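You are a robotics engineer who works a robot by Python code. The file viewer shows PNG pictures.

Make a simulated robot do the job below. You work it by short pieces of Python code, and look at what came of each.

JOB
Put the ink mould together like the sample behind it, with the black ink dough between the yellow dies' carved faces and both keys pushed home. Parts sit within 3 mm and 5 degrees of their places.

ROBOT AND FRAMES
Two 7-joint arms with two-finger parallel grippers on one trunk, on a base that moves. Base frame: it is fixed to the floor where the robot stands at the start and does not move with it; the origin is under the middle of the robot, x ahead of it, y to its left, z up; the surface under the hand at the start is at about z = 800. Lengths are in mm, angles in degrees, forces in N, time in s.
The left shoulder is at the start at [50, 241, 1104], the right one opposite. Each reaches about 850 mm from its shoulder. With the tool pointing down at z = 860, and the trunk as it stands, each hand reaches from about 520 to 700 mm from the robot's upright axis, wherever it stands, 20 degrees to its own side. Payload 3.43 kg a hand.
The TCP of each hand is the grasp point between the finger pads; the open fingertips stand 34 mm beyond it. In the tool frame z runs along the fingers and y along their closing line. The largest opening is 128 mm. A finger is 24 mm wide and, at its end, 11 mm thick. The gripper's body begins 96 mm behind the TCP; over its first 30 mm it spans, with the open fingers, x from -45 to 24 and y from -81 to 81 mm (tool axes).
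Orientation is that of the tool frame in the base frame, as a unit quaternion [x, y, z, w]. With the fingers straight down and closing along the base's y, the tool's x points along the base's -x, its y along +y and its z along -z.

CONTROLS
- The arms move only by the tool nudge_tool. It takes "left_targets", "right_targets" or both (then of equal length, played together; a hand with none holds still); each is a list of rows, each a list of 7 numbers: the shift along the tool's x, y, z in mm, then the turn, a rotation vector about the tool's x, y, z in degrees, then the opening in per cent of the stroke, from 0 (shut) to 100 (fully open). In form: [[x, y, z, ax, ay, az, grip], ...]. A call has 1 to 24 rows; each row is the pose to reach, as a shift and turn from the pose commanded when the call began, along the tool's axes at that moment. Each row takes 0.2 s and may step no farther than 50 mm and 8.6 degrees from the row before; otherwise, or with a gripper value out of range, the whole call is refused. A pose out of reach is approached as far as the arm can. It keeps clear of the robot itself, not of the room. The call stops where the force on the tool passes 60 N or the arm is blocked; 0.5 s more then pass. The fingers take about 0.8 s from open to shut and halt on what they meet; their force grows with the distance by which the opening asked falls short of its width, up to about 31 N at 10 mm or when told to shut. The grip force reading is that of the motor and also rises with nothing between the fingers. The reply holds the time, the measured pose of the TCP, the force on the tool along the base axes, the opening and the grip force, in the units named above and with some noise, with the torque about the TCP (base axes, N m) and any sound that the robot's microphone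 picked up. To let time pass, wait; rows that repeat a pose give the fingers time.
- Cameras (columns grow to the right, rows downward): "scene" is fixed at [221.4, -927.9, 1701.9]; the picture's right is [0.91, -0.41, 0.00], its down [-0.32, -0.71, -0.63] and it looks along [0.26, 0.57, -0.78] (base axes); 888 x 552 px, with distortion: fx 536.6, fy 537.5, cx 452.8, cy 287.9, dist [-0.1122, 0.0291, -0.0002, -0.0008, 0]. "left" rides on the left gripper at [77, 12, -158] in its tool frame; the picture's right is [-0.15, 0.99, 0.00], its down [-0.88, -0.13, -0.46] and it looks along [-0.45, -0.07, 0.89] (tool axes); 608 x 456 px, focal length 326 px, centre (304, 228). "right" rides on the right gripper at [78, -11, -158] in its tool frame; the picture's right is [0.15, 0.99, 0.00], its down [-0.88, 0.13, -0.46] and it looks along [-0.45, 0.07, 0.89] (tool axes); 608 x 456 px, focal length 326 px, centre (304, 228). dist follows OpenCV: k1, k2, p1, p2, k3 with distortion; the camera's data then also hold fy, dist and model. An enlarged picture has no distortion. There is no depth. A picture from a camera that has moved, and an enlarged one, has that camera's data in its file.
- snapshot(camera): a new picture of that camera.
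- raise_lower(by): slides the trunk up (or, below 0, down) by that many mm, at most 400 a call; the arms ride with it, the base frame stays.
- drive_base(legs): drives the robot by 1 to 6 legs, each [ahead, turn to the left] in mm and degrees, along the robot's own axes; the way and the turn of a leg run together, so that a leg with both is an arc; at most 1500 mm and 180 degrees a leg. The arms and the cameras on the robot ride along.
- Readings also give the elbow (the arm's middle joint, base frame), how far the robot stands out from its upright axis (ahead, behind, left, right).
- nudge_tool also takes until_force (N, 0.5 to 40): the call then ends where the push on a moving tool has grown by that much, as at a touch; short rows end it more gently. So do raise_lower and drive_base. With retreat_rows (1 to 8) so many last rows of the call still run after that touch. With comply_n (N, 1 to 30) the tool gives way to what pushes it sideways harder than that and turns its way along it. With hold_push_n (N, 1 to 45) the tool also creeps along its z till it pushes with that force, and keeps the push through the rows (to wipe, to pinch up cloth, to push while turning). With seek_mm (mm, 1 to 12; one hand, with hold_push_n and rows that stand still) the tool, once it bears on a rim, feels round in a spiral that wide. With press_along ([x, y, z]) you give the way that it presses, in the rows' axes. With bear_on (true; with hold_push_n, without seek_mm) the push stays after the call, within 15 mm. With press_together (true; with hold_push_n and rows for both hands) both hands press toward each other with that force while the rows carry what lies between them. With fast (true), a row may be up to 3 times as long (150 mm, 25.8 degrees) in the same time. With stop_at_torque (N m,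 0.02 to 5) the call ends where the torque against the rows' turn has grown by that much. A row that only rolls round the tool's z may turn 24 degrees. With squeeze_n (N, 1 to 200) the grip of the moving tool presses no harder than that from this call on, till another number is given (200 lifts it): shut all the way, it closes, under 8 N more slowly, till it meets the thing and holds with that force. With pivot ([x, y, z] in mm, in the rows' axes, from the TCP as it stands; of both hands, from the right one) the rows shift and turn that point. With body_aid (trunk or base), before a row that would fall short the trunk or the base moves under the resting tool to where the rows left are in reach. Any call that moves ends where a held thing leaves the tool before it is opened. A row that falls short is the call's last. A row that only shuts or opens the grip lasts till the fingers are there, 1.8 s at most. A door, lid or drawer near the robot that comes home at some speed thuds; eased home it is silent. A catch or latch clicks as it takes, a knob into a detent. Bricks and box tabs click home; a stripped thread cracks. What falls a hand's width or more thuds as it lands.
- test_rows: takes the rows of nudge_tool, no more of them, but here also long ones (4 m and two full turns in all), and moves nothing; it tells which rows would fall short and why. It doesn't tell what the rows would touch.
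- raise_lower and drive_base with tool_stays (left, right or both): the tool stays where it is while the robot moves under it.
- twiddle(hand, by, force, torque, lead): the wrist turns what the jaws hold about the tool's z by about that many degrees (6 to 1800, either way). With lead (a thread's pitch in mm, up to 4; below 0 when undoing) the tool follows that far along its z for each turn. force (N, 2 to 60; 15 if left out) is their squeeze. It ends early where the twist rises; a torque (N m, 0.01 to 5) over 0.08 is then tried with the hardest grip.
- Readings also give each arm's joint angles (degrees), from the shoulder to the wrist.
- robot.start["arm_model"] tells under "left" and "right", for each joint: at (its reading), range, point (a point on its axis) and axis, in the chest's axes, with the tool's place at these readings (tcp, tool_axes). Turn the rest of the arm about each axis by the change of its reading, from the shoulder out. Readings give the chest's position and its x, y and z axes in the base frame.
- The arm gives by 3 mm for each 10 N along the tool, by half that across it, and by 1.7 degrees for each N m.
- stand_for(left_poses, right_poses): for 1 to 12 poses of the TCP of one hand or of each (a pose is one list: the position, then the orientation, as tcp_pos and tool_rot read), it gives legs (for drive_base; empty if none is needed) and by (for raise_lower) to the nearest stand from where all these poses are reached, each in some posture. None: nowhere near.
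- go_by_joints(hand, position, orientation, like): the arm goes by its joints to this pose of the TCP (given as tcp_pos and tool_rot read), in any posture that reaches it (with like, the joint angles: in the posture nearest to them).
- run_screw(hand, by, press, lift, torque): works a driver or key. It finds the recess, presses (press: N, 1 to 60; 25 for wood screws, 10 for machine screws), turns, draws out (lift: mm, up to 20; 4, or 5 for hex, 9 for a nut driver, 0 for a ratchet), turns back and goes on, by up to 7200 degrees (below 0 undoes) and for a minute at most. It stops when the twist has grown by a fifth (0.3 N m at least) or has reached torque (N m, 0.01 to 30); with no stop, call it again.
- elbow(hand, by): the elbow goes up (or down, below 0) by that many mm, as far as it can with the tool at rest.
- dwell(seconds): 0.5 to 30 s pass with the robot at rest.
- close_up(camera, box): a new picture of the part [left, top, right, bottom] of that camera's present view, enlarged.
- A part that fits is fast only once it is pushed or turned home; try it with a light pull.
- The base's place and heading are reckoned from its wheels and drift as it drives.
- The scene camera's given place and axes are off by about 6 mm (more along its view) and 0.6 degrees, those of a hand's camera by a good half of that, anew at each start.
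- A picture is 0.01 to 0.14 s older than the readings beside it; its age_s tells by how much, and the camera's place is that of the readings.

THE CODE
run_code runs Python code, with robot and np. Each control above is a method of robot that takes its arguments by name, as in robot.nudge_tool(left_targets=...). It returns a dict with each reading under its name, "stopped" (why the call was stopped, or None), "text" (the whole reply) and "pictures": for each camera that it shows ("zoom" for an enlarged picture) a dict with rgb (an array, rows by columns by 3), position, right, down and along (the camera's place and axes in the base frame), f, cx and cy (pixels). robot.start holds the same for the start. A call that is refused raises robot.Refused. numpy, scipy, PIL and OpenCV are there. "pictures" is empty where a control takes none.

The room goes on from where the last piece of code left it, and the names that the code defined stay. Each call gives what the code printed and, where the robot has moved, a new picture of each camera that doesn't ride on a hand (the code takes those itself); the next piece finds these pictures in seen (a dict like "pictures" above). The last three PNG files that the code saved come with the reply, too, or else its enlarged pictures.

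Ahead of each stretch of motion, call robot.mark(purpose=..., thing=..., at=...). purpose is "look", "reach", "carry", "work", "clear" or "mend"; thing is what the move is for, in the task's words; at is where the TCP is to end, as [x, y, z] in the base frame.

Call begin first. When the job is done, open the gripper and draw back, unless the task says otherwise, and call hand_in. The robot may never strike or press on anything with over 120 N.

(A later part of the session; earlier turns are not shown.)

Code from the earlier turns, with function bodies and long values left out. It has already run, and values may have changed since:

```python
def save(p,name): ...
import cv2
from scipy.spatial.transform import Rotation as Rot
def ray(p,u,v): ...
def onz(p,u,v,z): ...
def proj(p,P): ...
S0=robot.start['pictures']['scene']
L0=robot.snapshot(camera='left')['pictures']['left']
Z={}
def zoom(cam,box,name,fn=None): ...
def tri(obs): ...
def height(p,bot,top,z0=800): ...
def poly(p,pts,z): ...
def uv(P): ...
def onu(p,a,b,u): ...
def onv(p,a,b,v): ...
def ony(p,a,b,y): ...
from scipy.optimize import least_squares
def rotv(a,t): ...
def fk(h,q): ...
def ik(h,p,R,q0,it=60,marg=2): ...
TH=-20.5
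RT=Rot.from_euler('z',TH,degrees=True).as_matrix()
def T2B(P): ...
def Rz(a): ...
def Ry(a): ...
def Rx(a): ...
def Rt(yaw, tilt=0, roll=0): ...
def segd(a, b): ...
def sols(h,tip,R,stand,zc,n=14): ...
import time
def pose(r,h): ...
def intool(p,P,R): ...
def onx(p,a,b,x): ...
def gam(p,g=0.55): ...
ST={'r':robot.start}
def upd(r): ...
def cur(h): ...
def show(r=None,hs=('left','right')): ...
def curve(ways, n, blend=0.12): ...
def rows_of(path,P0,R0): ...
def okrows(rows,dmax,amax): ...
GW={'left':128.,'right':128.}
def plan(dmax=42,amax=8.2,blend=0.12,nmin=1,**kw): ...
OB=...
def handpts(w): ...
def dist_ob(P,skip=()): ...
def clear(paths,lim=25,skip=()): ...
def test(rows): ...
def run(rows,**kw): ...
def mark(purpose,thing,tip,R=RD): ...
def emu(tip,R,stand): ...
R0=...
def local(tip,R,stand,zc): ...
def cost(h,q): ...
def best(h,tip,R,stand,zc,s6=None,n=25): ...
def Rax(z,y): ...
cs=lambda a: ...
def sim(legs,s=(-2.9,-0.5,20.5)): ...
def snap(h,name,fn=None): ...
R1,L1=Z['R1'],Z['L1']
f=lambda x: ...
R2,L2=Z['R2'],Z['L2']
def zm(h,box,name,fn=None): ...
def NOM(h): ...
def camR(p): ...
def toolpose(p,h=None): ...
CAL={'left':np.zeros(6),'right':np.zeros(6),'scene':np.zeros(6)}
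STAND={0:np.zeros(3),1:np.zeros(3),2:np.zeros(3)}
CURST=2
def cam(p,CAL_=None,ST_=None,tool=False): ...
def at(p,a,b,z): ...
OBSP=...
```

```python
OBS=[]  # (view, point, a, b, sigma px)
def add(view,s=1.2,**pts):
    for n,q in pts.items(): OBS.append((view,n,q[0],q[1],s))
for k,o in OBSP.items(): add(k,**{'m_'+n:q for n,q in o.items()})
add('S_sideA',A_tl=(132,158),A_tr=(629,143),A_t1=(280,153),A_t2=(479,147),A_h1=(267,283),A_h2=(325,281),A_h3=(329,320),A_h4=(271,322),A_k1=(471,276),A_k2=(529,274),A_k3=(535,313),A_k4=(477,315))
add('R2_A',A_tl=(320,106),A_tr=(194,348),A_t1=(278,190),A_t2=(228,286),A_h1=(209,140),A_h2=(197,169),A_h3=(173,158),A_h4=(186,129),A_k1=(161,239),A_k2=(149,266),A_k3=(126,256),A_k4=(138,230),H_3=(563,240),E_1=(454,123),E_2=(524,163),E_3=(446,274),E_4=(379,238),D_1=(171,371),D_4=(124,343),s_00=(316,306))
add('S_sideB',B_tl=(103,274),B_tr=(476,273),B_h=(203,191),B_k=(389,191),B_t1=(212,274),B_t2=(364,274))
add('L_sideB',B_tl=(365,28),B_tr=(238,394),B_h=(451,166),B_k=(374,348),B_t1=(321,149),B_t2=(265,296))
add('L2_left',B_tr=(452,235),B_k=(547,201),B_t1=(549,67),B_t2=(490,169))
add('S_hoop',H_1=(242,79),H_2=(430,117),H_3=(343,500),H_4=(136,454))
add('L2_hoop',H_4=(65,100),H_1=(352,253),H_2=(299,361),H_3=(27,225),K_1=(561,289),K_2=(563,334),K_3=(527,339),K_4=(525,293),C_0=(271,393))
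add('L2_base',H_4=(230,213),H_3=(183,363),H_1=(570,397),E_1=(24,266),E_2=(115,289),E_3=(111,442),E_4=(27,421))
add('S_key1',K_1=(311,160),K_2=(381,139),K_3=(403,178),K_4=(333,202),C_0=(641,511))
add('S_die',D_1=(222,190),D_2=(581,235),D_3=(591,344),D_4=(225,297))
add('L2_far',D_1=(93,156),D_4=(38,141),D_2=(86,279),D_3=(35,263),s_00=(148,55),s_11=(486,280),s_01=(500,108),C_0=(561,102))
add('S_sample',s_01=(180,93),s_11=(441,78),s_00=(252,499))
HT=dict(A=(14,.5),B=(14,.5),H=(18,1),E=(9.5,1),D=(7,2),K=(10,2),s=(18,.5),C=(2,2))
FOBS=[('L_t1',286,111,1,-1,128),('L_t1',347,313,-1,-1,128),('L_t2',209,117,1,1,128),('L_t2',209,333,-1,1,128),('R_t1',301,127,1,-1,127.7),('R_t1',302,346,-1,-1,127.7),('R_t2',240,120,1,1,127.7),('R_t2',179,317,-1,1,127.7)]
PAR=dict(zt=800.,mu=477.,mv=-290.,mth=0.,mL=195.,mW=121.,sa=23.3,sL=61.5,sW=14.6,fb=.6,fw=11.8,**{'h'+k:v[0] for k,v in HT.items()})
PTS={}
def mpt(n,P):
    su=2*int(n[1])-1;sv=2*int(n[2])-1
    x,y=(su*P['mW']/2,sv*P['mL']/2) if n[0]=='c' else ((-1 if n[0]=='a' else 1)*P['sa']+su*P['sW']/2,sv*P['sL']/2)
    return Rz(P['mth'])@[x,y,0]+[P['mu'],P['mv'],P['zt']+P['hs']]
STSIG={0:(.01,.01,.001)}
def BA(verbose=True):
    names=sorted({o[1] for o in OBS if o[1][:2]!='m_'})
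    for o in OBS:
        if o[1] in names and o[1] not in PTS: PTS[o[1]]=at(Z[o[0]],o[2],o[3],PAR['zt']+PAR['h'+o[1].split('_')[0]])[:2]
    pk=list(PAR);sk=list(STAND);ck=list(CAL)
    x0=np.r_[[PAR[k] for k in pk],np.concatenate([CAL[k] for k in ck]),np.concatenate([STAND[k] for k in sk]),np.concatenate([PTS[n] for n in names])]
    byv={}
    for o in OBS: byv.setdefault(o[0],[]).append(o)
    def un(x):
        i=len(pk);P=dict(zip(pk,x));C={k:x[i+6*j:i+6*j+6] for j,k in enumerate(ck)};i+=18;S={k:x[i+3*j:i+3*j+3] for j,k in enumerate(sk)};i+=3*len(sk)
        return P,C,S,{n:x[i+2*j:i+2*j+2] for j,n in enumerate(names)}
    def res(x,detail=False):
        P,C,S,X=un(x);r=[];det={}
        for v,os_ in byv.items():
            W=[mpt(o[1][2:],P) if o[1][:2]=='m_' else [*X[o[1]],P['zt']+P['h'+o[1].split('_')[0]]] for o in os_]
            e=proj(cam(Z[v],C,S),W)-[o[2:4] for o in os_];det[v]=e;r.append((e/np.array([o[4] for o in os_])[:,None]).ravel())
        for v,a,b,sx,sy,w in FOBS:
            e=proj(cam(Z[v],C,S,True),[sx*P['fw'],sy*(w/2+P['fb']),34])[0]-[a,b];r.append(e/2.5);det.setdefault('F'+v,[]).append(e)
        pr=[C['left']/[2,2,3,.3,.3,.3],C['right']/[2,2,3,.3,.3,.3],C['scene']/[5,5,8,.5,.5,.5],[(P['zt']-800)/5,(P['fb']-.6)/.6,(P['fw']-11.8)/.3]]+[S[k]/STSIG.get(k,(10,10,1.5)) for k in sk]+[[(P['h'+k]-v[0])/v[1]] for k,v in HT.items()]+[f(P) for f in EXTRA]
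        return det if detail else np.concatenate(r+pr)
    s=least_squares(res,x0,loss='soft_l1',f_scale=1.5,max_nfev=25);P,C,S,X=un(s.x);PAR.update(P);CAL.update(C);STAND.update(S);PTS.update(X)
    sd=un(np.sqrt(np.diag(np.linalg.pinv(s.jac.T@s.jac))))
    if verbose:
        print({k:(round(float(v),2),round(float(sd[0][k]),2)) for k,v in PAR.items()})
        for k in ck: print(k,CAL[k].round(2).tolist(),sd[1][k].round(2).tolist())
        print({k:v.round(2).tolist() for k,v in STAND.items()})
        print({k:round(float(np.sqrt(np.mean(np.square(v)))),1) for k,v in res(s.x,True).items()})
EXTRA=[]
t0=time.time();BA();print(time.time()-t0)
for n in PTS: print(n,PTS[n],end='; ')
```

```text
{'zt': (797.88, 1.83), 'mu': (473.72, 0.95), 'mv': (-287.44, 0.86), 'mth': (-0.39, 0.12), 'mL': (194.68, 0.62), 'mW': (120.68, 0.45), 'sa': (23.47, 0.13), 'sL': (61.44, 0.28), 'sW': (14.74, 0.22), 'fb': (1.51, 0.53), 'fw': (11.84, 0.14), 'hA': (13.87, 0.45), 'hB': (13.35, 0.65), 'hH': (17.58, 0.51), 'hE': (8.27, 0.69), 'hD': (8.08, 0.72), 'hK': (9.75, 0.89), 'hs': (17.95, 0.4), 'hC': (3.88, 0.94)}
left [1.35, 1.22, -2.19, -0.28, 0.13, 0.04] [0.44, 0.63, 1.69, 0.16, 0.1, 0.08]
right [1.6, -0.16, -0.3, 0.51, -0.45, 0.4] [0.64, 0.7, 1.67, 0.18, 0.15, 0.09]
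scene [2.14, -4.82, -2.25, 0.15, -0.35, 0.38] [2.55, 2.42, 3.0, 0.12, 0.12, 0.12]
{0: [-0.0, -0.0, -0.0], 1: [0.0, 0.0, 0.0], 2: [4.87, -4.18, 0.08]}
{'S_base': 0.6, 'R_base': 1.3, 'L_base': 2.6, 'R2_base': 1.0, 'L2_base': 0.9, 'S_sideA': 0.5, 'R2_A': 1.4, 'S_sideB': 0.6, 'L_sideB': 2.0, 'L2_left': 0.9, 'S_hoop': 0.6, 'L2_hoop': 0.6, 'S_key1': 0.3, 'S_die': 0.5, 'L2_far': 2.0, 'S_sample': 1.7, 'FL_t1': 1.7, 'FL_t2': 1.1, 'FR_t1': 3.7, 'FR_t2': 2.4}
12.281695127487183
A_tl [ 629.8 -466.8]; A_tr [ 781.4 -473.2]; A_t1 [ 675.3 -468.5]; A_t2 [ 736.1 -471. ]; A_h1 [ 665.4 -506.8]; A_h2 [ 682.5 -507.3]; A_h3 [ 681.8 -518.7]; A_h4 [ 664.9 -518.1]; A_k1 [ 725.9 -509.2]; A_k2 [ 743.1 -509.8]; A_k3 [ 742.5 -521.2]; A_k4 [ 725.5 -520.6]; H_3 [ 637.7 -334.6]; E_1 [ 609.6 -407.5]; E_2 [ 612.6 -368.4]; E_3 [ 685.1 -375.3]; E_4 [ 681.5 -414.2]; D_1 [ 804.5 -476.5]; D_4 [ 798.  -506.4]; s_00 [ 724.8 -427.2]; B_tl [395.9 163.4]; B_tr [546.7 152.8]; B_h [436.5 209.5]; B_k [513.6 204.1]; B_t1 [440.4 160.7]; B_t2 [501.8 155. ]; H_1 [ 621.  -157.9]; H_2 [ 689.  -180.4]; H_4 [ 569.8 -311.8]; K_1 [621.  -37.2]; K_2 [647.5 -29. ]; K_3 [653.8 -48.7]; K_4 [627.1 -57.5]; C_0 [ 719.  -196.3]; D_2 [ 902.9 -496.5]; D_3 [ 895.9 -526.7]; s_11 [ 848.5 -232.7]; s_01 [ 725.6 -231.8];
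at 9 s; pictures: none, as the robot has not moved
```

```python
def s2w(P,R,k=None):
    s=STAND[CURST if k is None else k];Q=Rz(s[2]);c0=np.array([477,-294,0]);return Q@(P-c0)+c0+[s[0],s[1],0],Q@R
def w2s(P,R):
    s=STAND[CURST];Q=Rz(s[2]);c0=np.array([477,-294,0]);return Q.T@(np.array(P,float)-c0-[s[0],s[1],0])+c0,Q.T@R
def cur(h):
    p=robot.snapshot(camera=h)['pictures'][h];return s2w(*toolpose(p,h))
_snap=snap;_zm=zm
def snap(h,name,fn=None):
    p=_snap(h,name,fn);p['stand']=CURST;return p
def zm(h,box,name,fn=None):
    p=_zm(h,box,name,fn);p['stand']=CURST;return p
def stand_now():
    r=ST['r'];c=uv(r['chest position']);A=RT.T@np.array(r['chest axes']).T;c,A=s2w(c,A)
    return (c[0],c[1],r['robot x, y, heading'][2]-TH+STAND[CURST][2]),c[2]
def qworld(h,q):
    st,zc=stand_now();P,R,pts,_=fk(h,q);Q=Rz(st[2]);o=np.array([st[0],st[1],zc]);return Q@P+o,Q@R,pts@Q.T+o
def gobj(h,tip,R,like):
    P,Rr=w2s(np.array(tip,float)-34*R[:,2],R)
    return upd(robot.go_by_joints(hand=h,position=(RT@P).tolist(),orientation=Rot.from_matrix(RT@Rr).as_quat().tolist(),like=[float(x) for x in like]))
zt=PAR['zt'];k2=Z['S_key2'];ss=Z['S_sample']
print('head',[at(k2,*q,zt+10) for q in [(401,374),(528,366),(557,457),(428,466)]],'tip',[at(k2,*q,zt+8) for q in [(339,91),(394,88)]],'neck',[at(k2,*q,zt+9) for q in [(425,370),(499,365)]])
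print('L view',[at(Z['L2_far'],*q,zt+8) for q in [(495,341),(495,357),(391,322),(391,346)]])
print('table far edge',at(Z['S_wall'],350,400,zt),at(Z['S_wall'],219,5,zt),at(Z['L2_far'],0,318,zt),at(Z['L2_far'],150,345,zt))
print('card',at(Z['S_card'],361,517,zt+2),at(Z['S_card'],553,508,zt+1),[at(Z['L2_far'],*q,z) for q,z in [((561,102),802)]])
st,zc=stand_now();print(st,zc)
tip=(760,-420,985);R_=Rt(0,8);b=best('right',tip,R_,st,zc,-1,40);print(b)
q0=np.array(ST['r']['right_joint angles'])
for like in ([95,45,-75,85,78,-100,35],b[0]):
    q1,ok=ik('right',*local(tip,R_,st,zc),like);print(q1,ok)
    for t in np.linspace(0,1,7):
        P,R,pts=qworld('right',q0+(q1-q0)*t);print('  ',P+34*R[:,2],R[:,2],pts[3])
```

```text
head [array([ 900.3, -297.5,  807.9]), array([ 927.9, -297.6,  807.9]), array([ 927.5, -319.6,  807.9]), array([ 899.9, -319.7,  807.9])] tip [array([ 907.3, -224.4,  805.9]), array([ 919.7, -224.6,  805.9])] neck [array([ 906.1, -296.4,  806.9]), array([ 922.2, -296.4,  806.9])]
L view [array([ 906.9, -224.6,  805.9]), array([ 921.5, -223.8,  805.9]), array([ 903. , -296.1,  805.9]), array([ 924.5, -296.2,  805.9])]
table far edge [ 944.9 -583.2  797.9] [ 949.2 -282.5  797.9] [ 955.5 -568.   797.9] [ 961.9 -468.3  797.9]
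card [ 720.7 -193.7  799.9] [ 911.8 -196.7  798.9] [array([ 719.1, -196.5,  802. ])]
(np.float64(164.31396830085694), np.float64(-199.58206808555917), np.float64(18.579815454457094)) 1103.9
(array([  96.1,   61.7,  -71. ,   90.3,   87. , -108.9,   46.1]), array([ 212. , -505.1,   23.9]), np.float64(183.06703156327478))
[  95.8   61.6  -70.6   90.3   86.8 -109.    46. ] True
   [ 527.2 -450.5 1024.2] [-0. -0. -1.] [ 365.7 -691.5 1215.9]
   [ 566.9 -465.8 1017.4] [ 0.   0.1 -1. ] [ 369.9 -704.7 1169.8]
   [ 605.5 -471.3 1002.1] [ 0.1  0.2 -1. ] [ 389.6 -704.9 1129.4]
   [ 644.1 -464.3  984.4] [ 0.1  0.2 -1. ] [ 421.2 -693.2 1101.5]
   [ 682.7 -448.1  971.5] [ 0.1  0.2 -1. ] [ 459.  -671.6 1090.8]
   [ 721.2 -430.4  969.6] [ 0.1  0.1 -1. ] [ 496.4 -643.  1099.6]
   [ 760. -420.  985.] [ 0.1  0.  -1. ] [ 526.5 -610.6 1127.2]
[  96.1   61.7  -71.    90.3   87.  -108.9   46.1] True
   [ 527.2 -450.5 1024.2] [-0. -0. -1.] [ 365.7 -691.5 1215.9]
   [ 566.8 -465.7 1017.4] [ 0.   0.1 -1. ] [ 369.8 -704.7 1169.8]
   [ 605.4 -471.1 1002. ] [ 0.1  0.2 -1. ] [ 389.5 -704.9 1129.5]
   [ 644.  -464.   984.3] [ 0.1  0.2 -1. ] [ 421.1 -693.2 1101.6]
   [ 682.5 -447.8  971.4] [ 0.1  0.2 -1. ] [ 459.  -671.7 1091. ]
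   [ 721.1 -430.1  969.5] [ 0.1  0.1 -1. ] [ 496.3 -643.1 1100. ]
   [ 759.9 -420.   985. ] [ 0.1  0.  -1. ] [ 526.2 -610.8 1127.8]
at 9 s; pictures: none, as the robot has not moved
```

```python
OB.update(table=(345,950,-583,1300,760,798),wall=(950,1100,-2000,2000,0,2500),sample=(752,832,-412,-248,798,892),samplebase=(724,849,-428,-231,798,817),mould=(413,535,-385,-190,798,816))
def dist_ob(P,skip=()):
    res={}
    for n,b in OB.items():
        if n in skip: continue
        lo=np.array(b[::2]);hi=np.array(b[1::2]);d=np.maximum(lo-P,P-hi)
        res[n]=np.where((d>0).any(1),np.linalg.norm(np.maximum(d,0),axis=1),d.max(1)).min()
    a=np.array([719,798.]);e=np.array([149,266.]);t=np.clip(((P[:,[0,2]]-a)@e)/(e@e),0,1)
    dv=np.maximum(np.maximum(-197-P[:,1],P[:,1]-228),0)
    res['card']=np.hypot(np.linalg.norm(P[:,[0,2]]-a-t[:,None]*e,axis=1),dv).min()
    return res
tip=(830,-370,975);R_=Rt(0,10)
q1,ok=ik('right',*local(tip,R_,st,zc),[96,48,-80,70,85,-100,40]);print(q1,ok)
pp=[]
for t in np.linspace(0,1,12):
    P,R,pts=qworld('right',q0+(q1-q0)*t);pp.append((P+34*R[:,2],R,128))
clear({'right':pp},80)
mark('reach','far key',(914,-272,800),R_)
r=gobj('right',tip,R_,q1);show(r)
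print(cur('right'))
snap('right','R3','a.png')
```

```text
[  99.4   48.5  -79.2   72.7   83.8 -101.5   41.7] True
right 12 rows; near: {('finger', 'sample'): (52.2, 9)}
t 12.0 stopped None base [ 160.7 -196.6] 18.5 chest z 1106.2
  left tcp [ 592.9 -122.6 1078.5] tip [ 592.9 -122.6 1044.5] z [0.0, 0.0, -1.0] y [-0.318, 0.948, 0.0] F [0.  0.8 0.1] M [0.01, 0.0, -0.01] w 128.0 0.0 q [116.1, -3.6, -86.2, 64.7, -66.8, 102.5, -108.1] elbow [ 403.6  100.4 1241.6]
  right tcp [ 818.6 -367.6 1010.4] tip [ 824.5 -367.6  976.9] z [0.174, 0.001, -0.985] y [-0.001, 1.0, 0.001] F [-0.2  0.7 -0.5] M [-0.01, -0.01, 0.02] w 127.7 0.0 q [96.1, 47.9, -73.9, 72.6, 80.8, -103.4, 41.1] elbow [ 562.  -543.2 1134.3]
(array([ 823.9, -370.8, 1009.2]), array([[-1. , -0. ,  0.2],
       [-0. ,  1. ,  0. ],
       [-0.2,  0. , -1. ]]))
at 12 s; pictures: scene, a.png
```

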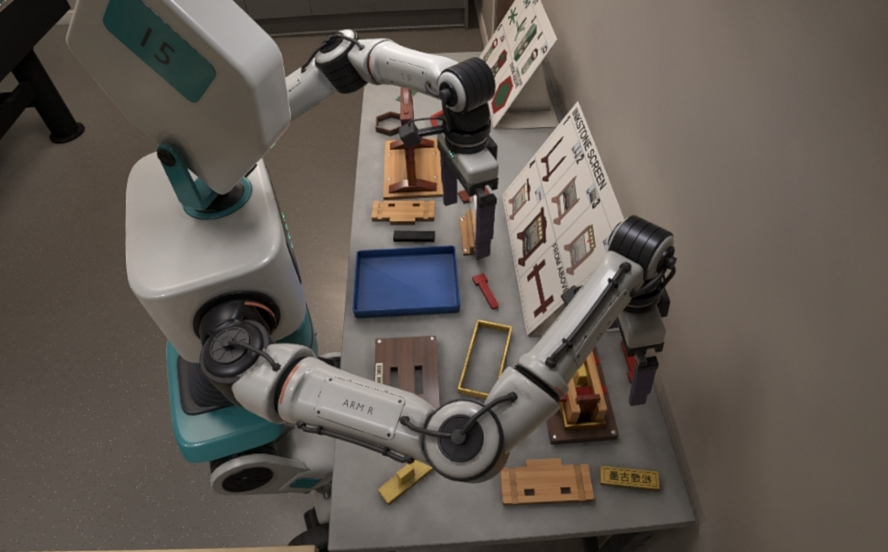

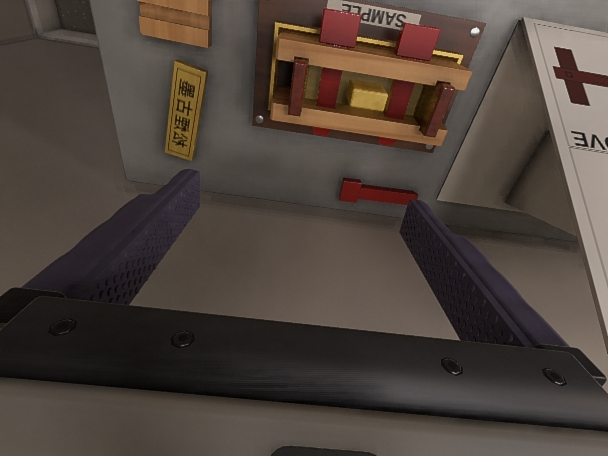

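```python
zm('right',[245,0,495,165],'R3_sample','a.png');zm('right',[320,140,440,230],'R3_key','b.png');zm('right',[100,0,300,190],'R3_die','c.png')
```

```text
at 12 s; pictures: a.png, b.png, c.png
```

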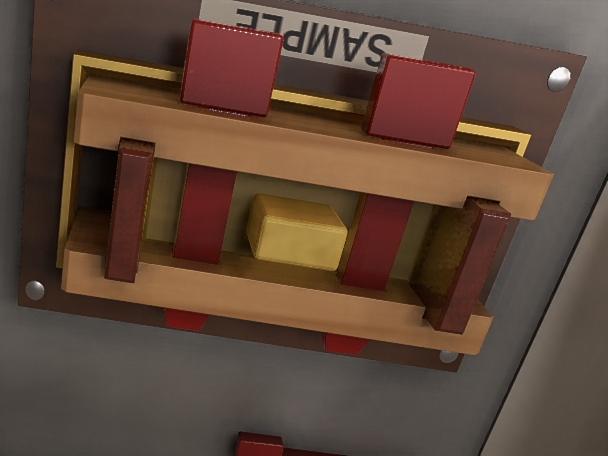

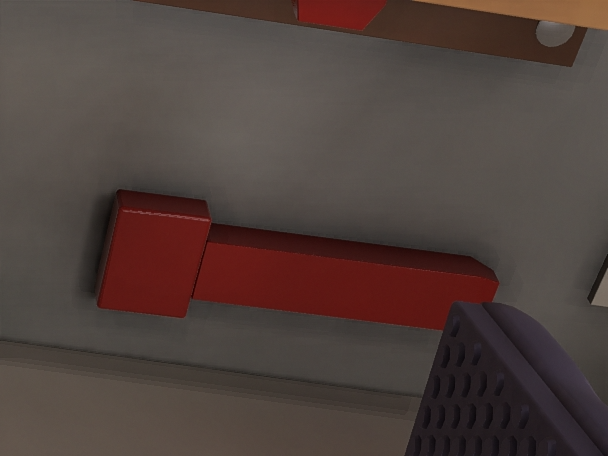

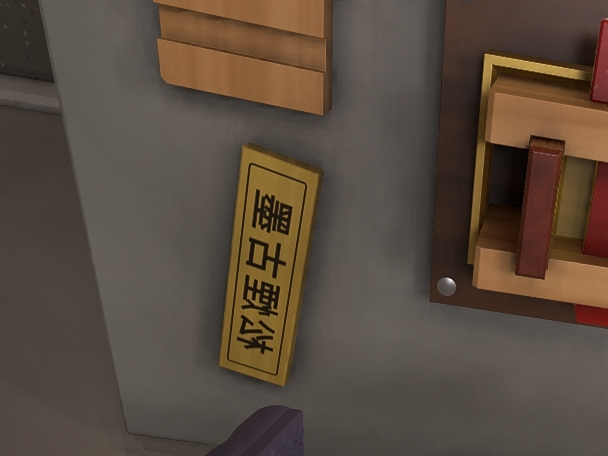

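```python
add('R3_die',D_4=(243,148),D_1=(319,170),D_2=(284,386),D_3=(219,366),A_tr=(323,114),s_10=(430,301))
add('R3_sample',s_01=(587,57),s_11=(457,372),s_10=(18,305))
add('R3_key',2,s_11=(571,67),K_a=(123,211),K_b=(210,220),K_c=(186,317),K_d=(97,307))
add('S_key2',2,K_b=(401,374),K_c=(528,366),K_d=(557,457),K_a=(428,466))
add('S_sample',s_10=(550,479))
BA();zt=PAR['zt']
print({n:PTS[n] for n in PTS if n[:2] in('K_','D_')})
rk=Z['R3_key']
def hgt(p,bot,top,z0=None): return height(cam(p),bot,top,PAR['zt'] if z0 is None else z0)
print('head h',hgt(rk,(118,190),(123,211)),hgt(rk,(205,200),(210,220)),'shank',hgt(rk,(469,256),(474,274)),'tip',at(rk,499,283,zt+9),at(rk,474,274,zt+9),at(rk,209,244,zt+9),at(rk,192,299,zt+9))
print('far edge',at(rk,0,341,zt),at(rk,410,396,zt),'card plate',at(rk,589,301,zt+1))
rs=Z['R3_sample'];print('sample side top',[at(rs,*q,zt+78) for q in[(83,94),(552,174),(536,218),(76,143),(67,250),(492,318),(478,355),(62,291)]])
print('sample end',[at(rs,*q,zt+92) for q in[(119,150),(155,154),(135,283),(105,279),(477,211),(511,215),(463,334),(436,330)]])
print('sample key',[at(rs,*q,zt+67) for q in[(191,20),(282,34),(268,115),(181,102),(385,56),(475,69),(453,147),(367,134),(166,329),(199,331),(325,351),(357,354)]])
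```

```text
{'zt': (798.86, 1.43), 'mu': (474.33, 0.68), 'mv': (-283.94, 0.47), 'mth': (-0.26, 0.09), 'mL': (193.4, 0.39), 'mW': (119.86, 0.32), 'sa': (23.3, 0.11), 'sL': (61.03, 0.24), 'sW': (14.62, 0.22), 'fb': (0.77, 0.4), 'fw': (11.74, 0.12), 'hA': (13.88, 0.43), 'hB': (14.56, 0.59), 'hH': (17.63, 0.49), 'hE': (8.3, 0.67), 'hD': (8.13, 0.56), 'hK': (9.55, 0.75), 'hs': (17.82, 0.38), 'hC': (4.4, 0.92)}
left [0.65, 0.73, 0.28, -0.35, 0.26, 0.03] [0.33, 0.51, 1.28, 0.12, 0.07, 0.06]
right [-0.21, -2.12, 2.88, 0.02, 0.03, 0.42] [0.41, 0.49, 1.24, 0.12, 0.09, 0.06]
scene [0.31, -5.16, 7.27, 0.26, -0.3, 0.23] [1.94, 2.09, 0.97, 0.1, 0.1, 0.07]
{0: [-0.0, -0.0, -0.0], 1: [0.0, -0.0, 0.0], 2: [3.93, -2.22, 0.11]}
{'S_base': 0.6, 'R_base': 1.1, 'L_base': 2.4, 'R2_base': 1.1, 'L2_base': 0.9, 'S_sideA': 0.5, 'R2_A': 1.4, 'S_sideB': 0.6, 'L_sideB': 1.4, 'L2_left': 1.3, 'S_hoop': 0.5, 'L2_hoop': 0.6, 'S_key1': 0.3, 'S_die': 1.0, 'L2_far': 2.1, 'S_sample': 1.4, 'R3_die': 1.3, 'R3_sample': 0.5, 'R3_key': 1.2, 'S_key2': 1.2, 'FL_t1': 1.3, 'FL_t2': 0.6, 'FR_t1': 0.9, 'FR_t2': 2.4}
{'D_1': array([ 802.5, -470.9]), 'D_4': array([ 796.9, -500.4]), 'K_1': array([620.2, -35. ]), 'K_2': array([646.6, -26.7]), 'K_3': array([652.8, -46.2]), 'K_4': array([626.3, -55.1]), 'D_2': array([ 900.3, -490.6]), 'D_3': array([ 893.6, -520.4]), 'K_a': array([ 898., -314.]), 'K_b': array([ 898. , -292.8]), 'K_c': array([ 925.2, -292.4]), 'K_d': array([ 925.2, -314.3])}
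head h 10.3 9.6 shank 7.7 tip [ 904.4 -220.8  807.9] [ 902.9 -227.5  807.9] [ 904.5 -291.6  807.9] [ 919.9 -291.9  807.9]
far edge [ 944.8 -334.3  798.9] [ 945.3 -227.1  798.9] card plate [ 910.4 -193.5  799.9]
sample side top [array([ 754.8, -399.2,  876.9]), array([ 755.4, -252.1,  876.9]), array([ 768.4, -251.3,  876.9]), array([ 768.3, -400. ,  876.9]), array([ 800.6, -400.1,  876.9]), array([ 801.8, -252. ,  876.9]), array([ 815.4, -251.4,  876.9]), array([ 814.5, -400.6,  876.9])]
sample end [array([ 765.7, -386.4,  890.9]), array([ 765.3, -375.8,  890.9]), array([ 803.5, -376.5,  890.9]), array([ 803.7, -386.2,  890.9]), array([ 766.6, -276.5,  890.9]), array([ 766.2, -265.9,  890.9]), array([ 804.1, -265.9,  890.9]), array([ 804.2, -275.3,  890.9])]
sample key [array([ 732.7, -370.1,  865.9]), array([ 732.3, -342.8,  865.9]), array([ 753.6, -341.9,  865.9]), array([ 754. , -369.5,  865.9]), array([ 733.2, -310.8,  865.9]), array([ 732.5, -282.8,  865.9]), array([ 753.9, -281.4,  865.9]), array([ 754.3, -309.6,  865.9]), array([ 826.7, -362.5,  865.9]), array([ 825.6, -350.4,  865.9]), array([ 826.2, -302.6,  865.9]), array([ 825.6, -290.6,  865.9])]
at 12 s; pictures: none, as the robot has not moved
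```

```python
OB.update(table=(345,945,-580,1300,760,798.8),wall=(947,1100,-2000,2000,0,2500))
RK=Rt(0,11)
rows,paths=plan(right=[((895,-305,900),RK,114),((909,-270,835),RK,112)],blend=.3)
clear(paths,30);test(rows)
fin={'right':[(np.array([915.5,-267.4,802.]),RK,110)]};clear(fin,30)
P_,R_=cur('right');print(robot.test_rows(right_targets=rows_of([paths['right'][-1],fin['right'][0]],P_,R_))['text'])
```

```text
right 7 rows; near: {('body', 'wall'): (22.3, 6), ('body', 'card'): (13.2, 6), ('finger', 'wall'): (26.2, 6), ('wrist', 'wall'): (29.8, 6), ('wrist', 'card'): (26.0, 6)}
every row is in reach
right 1 rows; near: {('finger', 'table'): (0.9, 0), ('finger', 'wall'): (19.7, 0), ('body', 'wall'): (15.8, 0), ('wrist', 'wall'): (23.3, 0), ('wrist', 'card'): (23.0, 0)}
every row is in reach
at 12 s; pictures: scene
```

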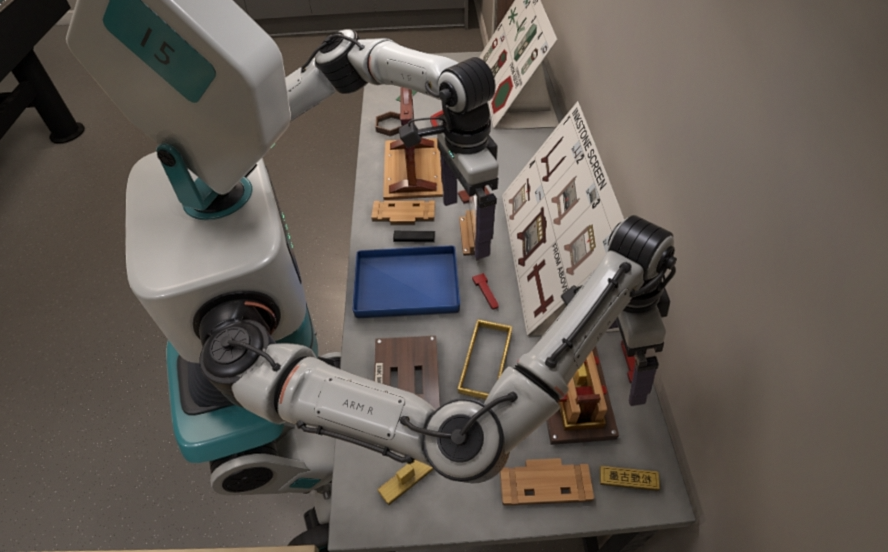

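```python
def show(r=None,hs=('left','right')):
    r=r or ST['r']
    print('t',r['time'],'stopped',r['stopped'],'base',uv(r['robot x, y, heading'][:2]),round(r['robot x, y, heading'][2]-TH,1),'chest z',r['chest position'][2])
    for h in hs:
        P,R=cur(h)
        print(' ',h,'tip',P+34*R[:,2],'z',np.round(R[:,2],3).tolist(),'y',np.round(R[:,1],3).tolist(),'F',RT.T@np.array(r[h+'_wrist_force']),'M',np.round(RT.T@np.array(r[h+'_moment']),2).tolist(),'w',r[h+'_grip_width'],r[h+'_grip_force'],'q',r[h+'_joint angles'],'elbow',uv(r[h+'_elbow']))
    for l in r['text'].split('\n'):
        k=l.split(':')[0]
        if k not in r or k in ('sound','heard'): print('  >',l)
rows,paths=plan(right=[((895,-305,900),RK,114),((910,-269,830),RK,112)],blend=.3,nmin=8)
r=run(rows);show(r,['right']);print(r['pictures'].keys())
snap('right','R4','a.png');zm('right',[150,110,460,300],'R4_key','b.png')
```

```text
t 14.2 stopped None base [ 160.7 -196.6] 18.5 chest z 1105.0
  right tip [ 910.8 -269.9  827. ] z [0.187, -0.002, -0.982] y [0.0, 1.0, -0.002] F [0.9 0.2 0.4] M [0.01, -0.01, -0.02] w 111.7 0.0 q [85.4, 22.7, -79.0, 37.4, 74.1, -83.2, 33.0] elbow [ 590.1 -411.9 1086. ]
dict_keys([])
at 14 s; pictures: scene, a.png, b.png
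```

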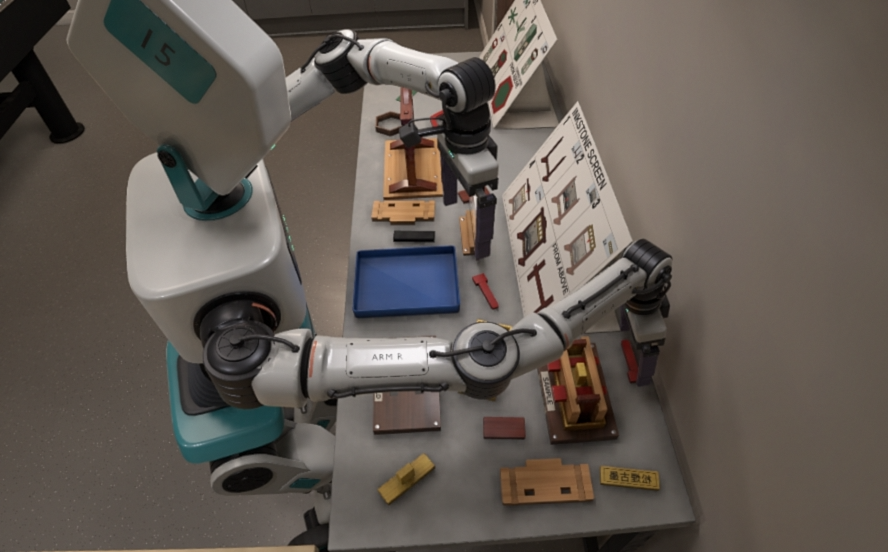

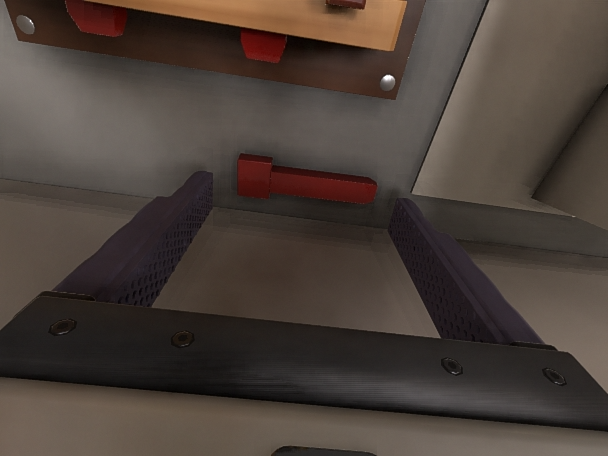

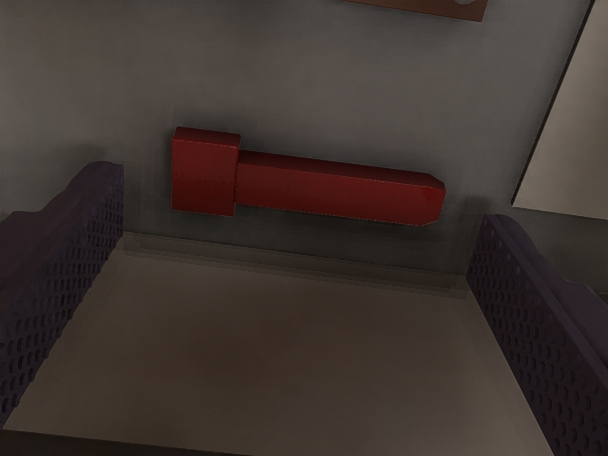

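```python
add('R4_key',1.5,K_a=(172,140),K_b=(239,148),K_c=(233,215),K_d=(172,209),s_11=(482,22))
BA();zt=PAR['zt'];rk=Z['R4_key']
print([at(rk,*q,zt+10) for q in[(172,140),(239,148),(233,215),(172,209)]],[at(rk,*q,zt+8.5) for q in[(445,189),(439,217)]],'plate',at(rk,512,206,zt+1))
```

```text
{'zt': (798.08, 1.4), 'mu': (473.92, 0.62), 'mv': (-284.77, 0.39), 'mth': (-0.24, 0.09), 'mL': (193.5, 0.39), 'mW': (119.89, 0.32), 'sa': (23.3, 0.11), 'sL': (61.06, 0.24), 'sW': (14.62, 0.22), 'fb': (0.69, 0.39), 'fw': (11.71, 0.12), 'hA': (13.91, 0.43), 'hB': (14.59, 0.6), 'hH': (17.52, 0.5), 'hE': (8.15, 0.68), 'hD': (8.03, 0.56), 'hK': (9.42, 0.63), 'hs': (17.83, 0.38), 'hC': (4.19, 0.91)}
left [0.8, 1.38, 0.66, -0.16, 0.22, 0.01] [0.32, 0.44, 1.25, 0.1, 0.07, 0.06]
right [0.25, -1.16, 3.16, 0.29, -0.08, 0.36] [0.33, 0.36, 1.22, 0.09, 0.08, 0.05]
scene [0.57, -3.29, 6.98, 0.3, -0.33, 0.22] [1.94, 1.98, 0.96, 0.1, 0.1, 0.07]
{0: [-0.0, -0.0, -0.0], 1: [0.0, -0.0, 0.0], 2: [4.14, -2.35, 0.12]}
{'S_base': 0.6, 'R_base': 1.1, 'L_base': 2.5, 'R2_base': 1.0, 'L2_base': 0.9, 'S_sideA': 0.5, 'R2_A': 1.4, 'S_sideB': 0.6, 'L_sideB': 1.4, 'L2_left': 1.3, 'S_hoop': 0.5, 'L2_hoop': 0.6, 'S_key1': 0.3, 'S_die': 1.0, 'L2_far': 2.1, 'S_sample': 1.4, 'R3_die': 1.3, 'R3_sample': 0.5, 'R3_key': 1.5, 'S_key2': 1.3, 'R4_key': 1.0, 'FL_t1': 1.2, 'FL_t2': 0.9, 'FR_t1': 0.6, 'FR_t2': 2.2}
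[array([ 897.6, -315. ,  808.1]), array([ 897.1, -293.2,  808.1]), array([ 923.3, -293.3,  808.1]), array([ 924.1, -314.6,  808.1])] [array([ 902.6, -222.4,  806.6]), array([ 913.9, -221.4,  806.6])] plate [ 909.8 -194.6  799.1]
at 14 s; pictures: none, as the robot has not moved
```

```python
RK=Rt(1.2,11)
rows,paths=plan(right=[((913.5,-268,808),RK,108),((913.5,-268,796),RK,108)],dmax=8,blend=.2)
print(len(rows['right']))
r=run(rows,until_force=2.5);show(r,['right'])
snap('right','R5','a.png')
```

```text
6
t 16.2 stopped stopped in row 6 (right hand): the force on the tool changed by as much as was asked; the commanded pose now lies on the row's line, as far along as the tool got base [ 160.7 -196.6] 18.5 chest z 1104.9
  right tip [ 911.6 -266.9  802.8] z [0.197, 0.002, -0.98] y [-0.017, 1.0, -0.001] F [0.2 0.6 0.7] M [0.04, -0.01, 0.01] w 108.1 0.0 q [82.9, 22.1, -78.6, 36.4, 73.1, -80.2, 31.9] elbow [ 592.6 -408.3 1073.2]
at 16 s; pictures: scene, a.png
```

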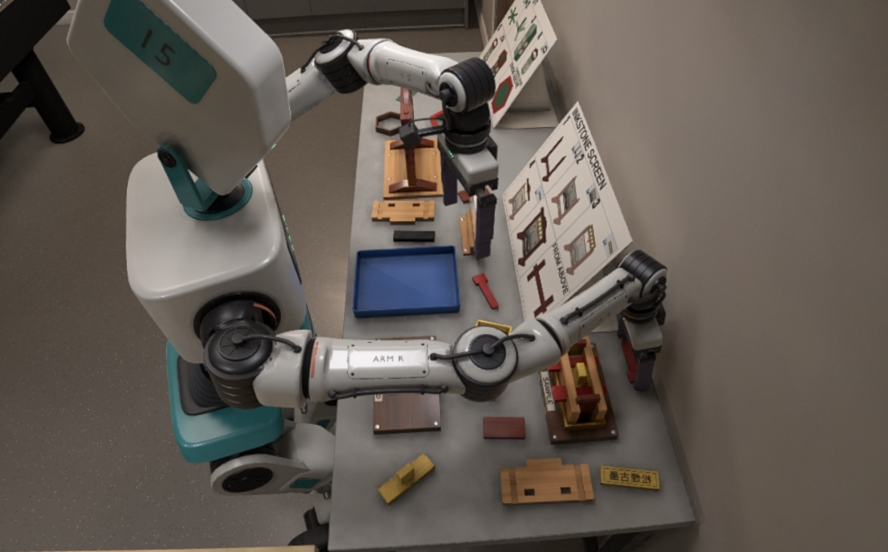

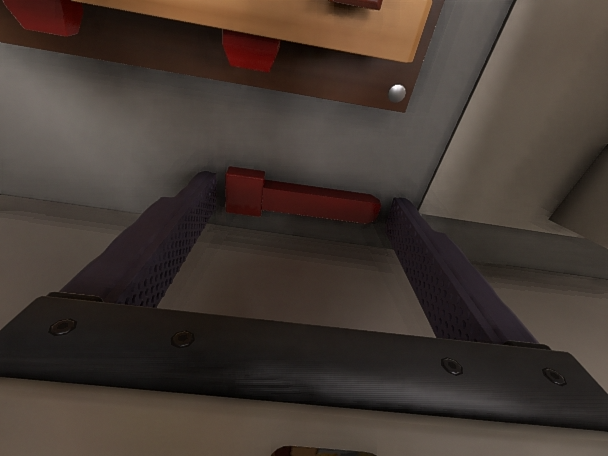

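```python
EXTRA.append(lambda P:[(P['zt']-800.1)/0.4])
def grip(h,w,sq=None,dz=0.,n=1):
    P,R=cur(h);d=R.T@np.array([0,0,dz]);kw={} if sq is None else dict(squeeze_n=sq)
    return run({h:[[*map(float,d),0,0,0,w/1.28]]*n},**kw)
r=grip('right',0,15,dz=0.6);show(r,['right'])
snap('right','R6','a.png')
```

```text
t 17.4 stopped None base [ 160.7 -196.6] 18.5 chest z 1105.0
  right tip [ 914.3 -268.8  804. ] z [0.197, 0.001, -0.98] y [-0.016, 1.0, -0.002] F [0.  0.9 0.2] M [0.03, 0.01, -0.03] w 93.5 14.3 q [83.0, 22.3, -78.5, 36.7, 73.0, -80.3, 31.9] elbow [ 591.9 -412.1 1069. ]
at 17 s; pictures: scene, a.png
```

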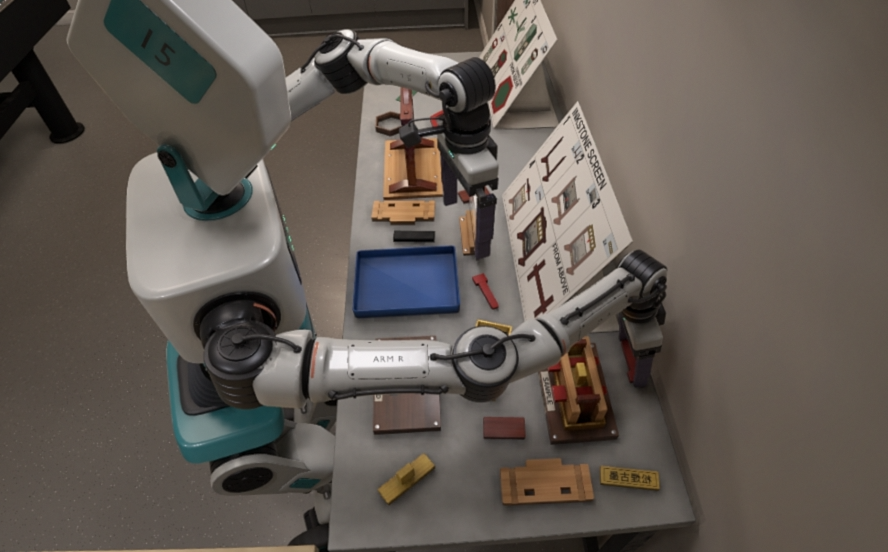

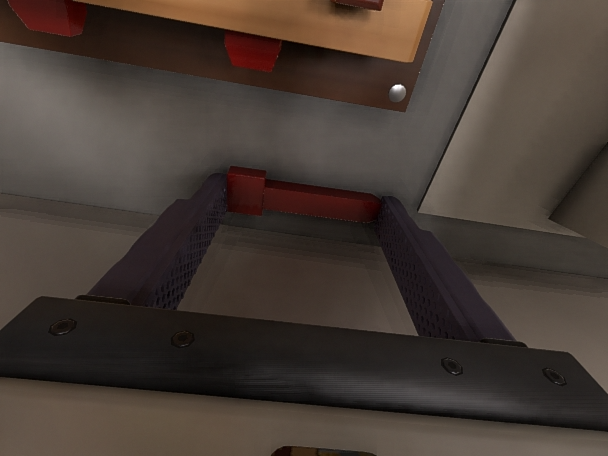

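```python
def flow(a,b,pts,win=21):
    ga=cv2.cvtColor(a['rgb'],cv2.COLOR_RGB2GRAY);gb=cv2.cvtColor(b['rgb'],cv2.COLOR_RGB2GRAY)
    p=np.array(pts,'float32').reshape(-1,1,2);q,s,e=cv2.calcOpticalFlowPyrLK(ga,gb,p,None,winSize=(win,win),maxLevel=2);return (q-p).reshape(-1,2)
pts=[(397,93),(405,111),(412,60),(421,214),(250,70)]
print(flow(Z['R5'],Z['R6'],pts).round(2).tolist())
print([(proj(cam(Z['R6']),at(Z['R5'],*q,818))[0]-q).round(2).tolist() for q in pts])
for k in('R2','R3','R4','R5','R6'):
    p=Z[k];P,R=toolpose(p);r=p['r'];Pm,Rm=pose(r,'right');A=np.array(r['chest axes']).T
    Pf,Rf,_,_=fk('right',r['right_joint angles'])
    print(k,'cam',P,'read',RT.T@Pm,'fk',RT.T@(A@Pf+r['chest position']),'rot read-cam',np.degrees(Rot.from_matrix(RT.T@Rm@R.T).as_rotvec()).round(2).tolist(),'left read',RT.T@np.array(r['left_tcp_pos']),r['chest position'],r['left_joint angles'],p['age_s'])
```

```text
[[0.4099999964237213, -0.1899999976158142], [0.1599999964237213, -0.4099999964237213], [0.4000000059604645, -0.019999999552965164], [-2.4800000190734863, 3.869999885559082], [2.7799999713897705, -0.17000000178813934]]
[[5.47, -6.13], [5.33, -5.87], [5.85, -6.64], [4.4, -4.44], [5.06, -6.38]]
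R2 cam [ 520.2 -448.2 1059.3] read [ 520.7 -446.9 1058.6] fk [ 521.9 -446.7 1058.2] rot read-cam [-0.09, -0.06, -0.08] left read [ 592.8 -122.9 1078.5] [81.2, -238.5, 1103.9] [116.3, -3.7, -86.0, 64.5, -66.8, 102.7, -108.2] 0.089
R3 cam [ 818.9 -367.1 1009.2] read [ 818.6 -367.6 1010.4] fk [ 818.8 -365.8 1009.2] rot read-cam [-0.14, -0.02, -0.1] left read [ 592.9 -122.6 1078.5] [80.2, -238.4, 1106.2] [116.1, -3.6, -86.2, 64.7, -66.8, 102.5, -108.1] 0.086
R4 cam [ 900.5 -268.4  860.4] read [ 901.  -267.7  861.2] fk [ 899.5 -267.7  861.6] rot read-cam [0.0, 0.0, -0.11] left read [ 592.9 -122.6 1078.4] [79.7, -238.3, 1105.0] [116.5, -3.6, -86.5, 64.5, -66.4, 102.4, -108.2] 0.09
R5 cam [ 900.9 -265.5  836.1] read [ 902.6 -266.2  835.7] fk [ 901.8 -265.6  836.6] rot read-cam [0.1, -0.07, -0.24] left read [ 592.8 -122.4 1078.4] [79.7, -238.3, 1104.9] [116.5, -3.6, -86.5, 64.5, -66.4, 102.4, -108.3] 0.082
R6 cam [ 903.5 -267.4  837.4] read [ 902.9 -267.   837.3] fk [ 902.1 -266.2  838.3] rot read-cam [0.15, -0.04, -0.22] left read [ 593.  -122.5 1078.4] [79.7, -238.3, 1105.0] [116.5, -3.6, -86.5, 64.5, -66.4, 102.4, -108.3] 0.077
at 17 s; pictures: none, as the robot has not moved
```

```python
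p=snap('left','L6');print(toolpose(p)[0],toolpose(Z['L2'])[0],flow(Z['L2'],p,[(253,57),(90,22),(157,78),(355,168),(245,205)]).round(2).tolist())
def tp_read(r,h):
    P,R=pose(r,h);return RT.T@P,RT.T@R
def cur(h): return s2w(*tp_read(ST['r'],h))
GW['right']=0
SET=np.array([572,-490,803.5])
rows,paths=plan(right=[((903,-280,860),RK),((872,-330,935),RK),((800,-440,935),RK),((600,-490,870),RK),((572,-490,815),RK)],blend=.14)
pp={'right':[(t,R,94) for t,R,g in paths['right']]};clear(pp,30);test(rows)
```

```text
[ 591.8 -123.1 1080.2] [ 591.6 -123.5 1080.2] [[-0.2800000011920929, -0.25999999046325684], [-0.5, -0.27000001072883606], [-0.2199999988079071, -0.25999999046325684], [0.009999999776482582, -0.17000000178813934], [-0.05000000074505806, 0.07000000029802322]]
right 16 rows; near: {('finger', 'table'): (13.9, 15), ('finger', 'wall'): (23.7, 0), ('body', 'wall'): (20.9, 0), ('body', 'card'): (19.2, 1), ('wrist', 'wall'): (29.2, 0), ('wrist', 'card'): (27.4, 0), ('finger', 'sample'): (27.8, 8)}
every row is in reach
at 17 s; pictures: scene
```

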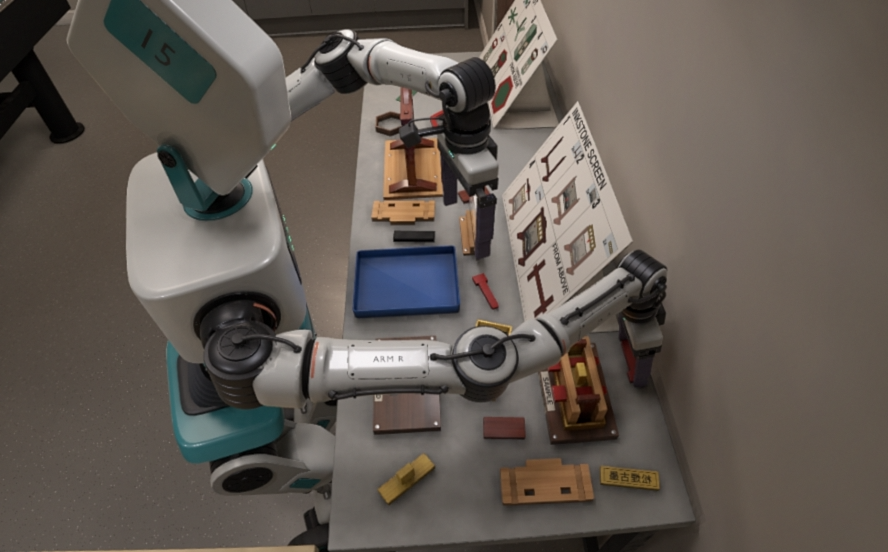

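```python
mark('carry','far key',SET,RK)
r=run(rows);show(r,['right'])
snap('right','R7','a.png');time.sleep(.5);p=snap('right','R7b');print(toolpose(Z['R7'])[0],toolpose(p)[0],tp_read(r,'right')[0])
```

```text
t 21.0 stopped None base [ 160.7 -196.6] 18.5 chest z 1104.1
  right tip [ 570.6 -490.8  816.6] z [0.187, 0.006, -0.982] y [-0.027, 1.0, 0.001] F [-0.1 -0.   0.4] M [-0.01, -0.0, -0.01] w 93.4 13.8 q [75.8, 105.2, -83.4, 139.7, 78.1, -76.1, 53.7] elbow [ 323.2 -714.3 1119.9]
[ 561.7 -489.7  850.1] [ 561.7 -489.7  850.1] [ 559.6 -488.9  850. ]
at 21 s; pictures: scene, a.png
```

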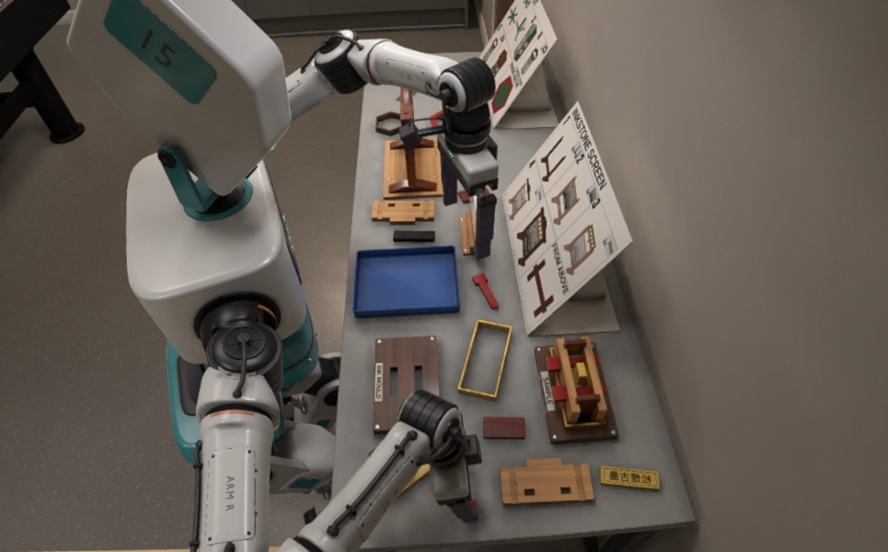

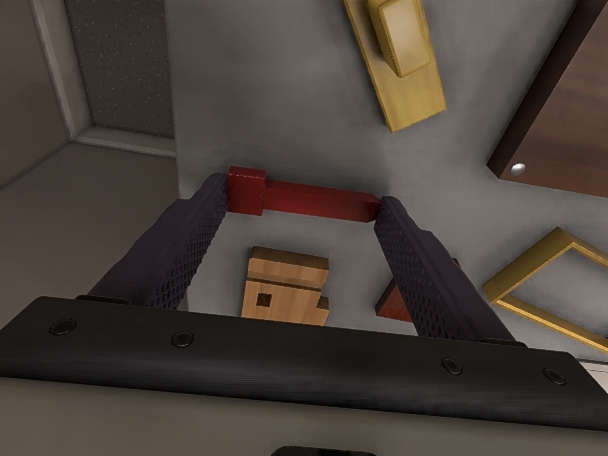

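```python
rows,paths=plan(right=[((571,-490.5,799),RK)],dmax=7)
r=run(rows,until_force=2.0);show(r,['right'])
mark('clear','far key',(571,-490,850),RK)
r=grip('right',106);show(r,['right'])
snap('right','R8','a.png')
D=np.array([PTS['D_%d'%i] for i in(1,2,3,4)]);dc=D.mean(0);dd=(D[1]+D[2]-D[0]-D[3]);dyaw=np.degrees(np.arctan2(dd[1],dd[0]));print(dc,dyaw)
RDIE=Rt(dyaw,0)
rows,paths=plan(right=[((568,-490,850),RK,106),((700,-492,885),Rt(-4,7),80),((*dc,865),RDIE,52),((*dc,828),RDIE,52)],blend=.2)
clear(paths,30);test(rows)
```

```text
t 22.4 stopped stopped in row 4 (right hand): the force on the tool changed by as much as was asked; the commanded pose now lies on the row's line, as far along as the tool got base [ 160.7 -196.6] 18.5 chest z 1104.0
  right tip [ 573.4 -489.5  803.8] z [0.188, 0.004, -0.982] y [-0.025, 1.0, -0.001] F [-0.1 -0.5 -0.1] M [0.01, 0.01, 0.01] w 93.4 13.6 q [74.2, 104.3, -85.0, 139.0, 75.7, -73.9, 54.5] elbow [ 327.5 -717.2 1121.6]
t 23.2 stopped None base [ 160.7 -196.6] 18.5 chest z 1104.1
  right tip [ 572.8 -489.5  803.9] z [0.188, 0.004, -0.982] y [-0.025, 1.0, -0.001] F [-0.6 -0.5  0.7] M [-0.04, 0.02, 0.0] w 106.2 0.1 q [74.1, 104.4, -84.9, 139.1, 75.7, -73.9, 54.6] elbow [ 327.  -715.9 1121.7]
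[ 848.1 -496.3] -11.483234324888116
right 12 rows; near: {('finger', 'table'): (17.5, 0)}
every row is in reach
at 23 s; pictures: scene, a.png
```

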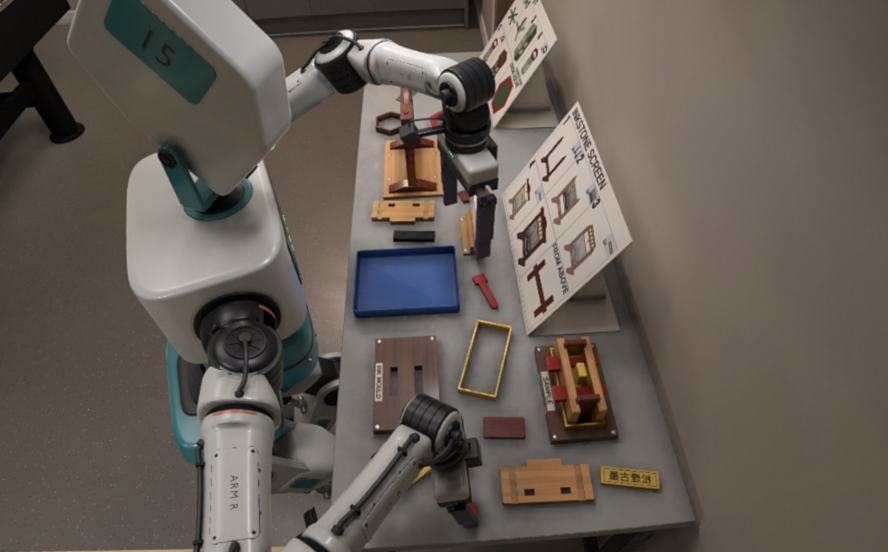

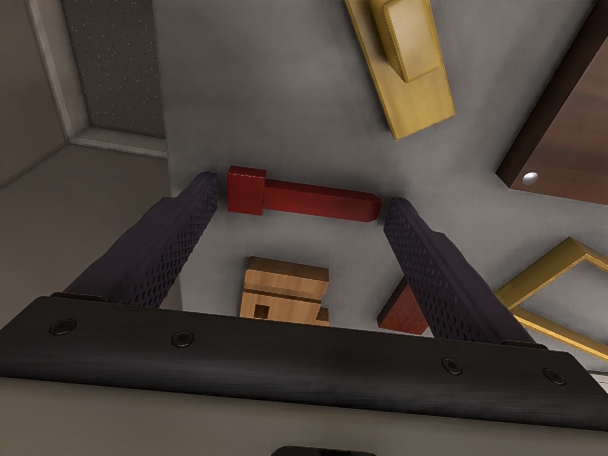

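```python
mark('reach','lower yellow die',(*dc,801),RDIE)
r=run(rows);show(r,['right'])
snap('right','R9','a.png');zm('right',[190,40,420,290],'R9_die','b.png')
```

```text
t 26.1 stopped None base [ 160.7 -196.6] 18.5 chest z 1106.1
  right tip [ 846.6 -499.   828.3] z [0.0, 0.0, -1.0] y [0.202, 0.979, 0.0] F [0.9 0.  0.1] M [0.01, 0.0, 0.01] w 56.3 0.0 q [80.5, 51.8, -72.1, 51.3, 78.9, -94.4, 28.5] elbow [ 550.  -563.8 1077.9]
at 26 s; pictures: scene, a.png, b.png
```

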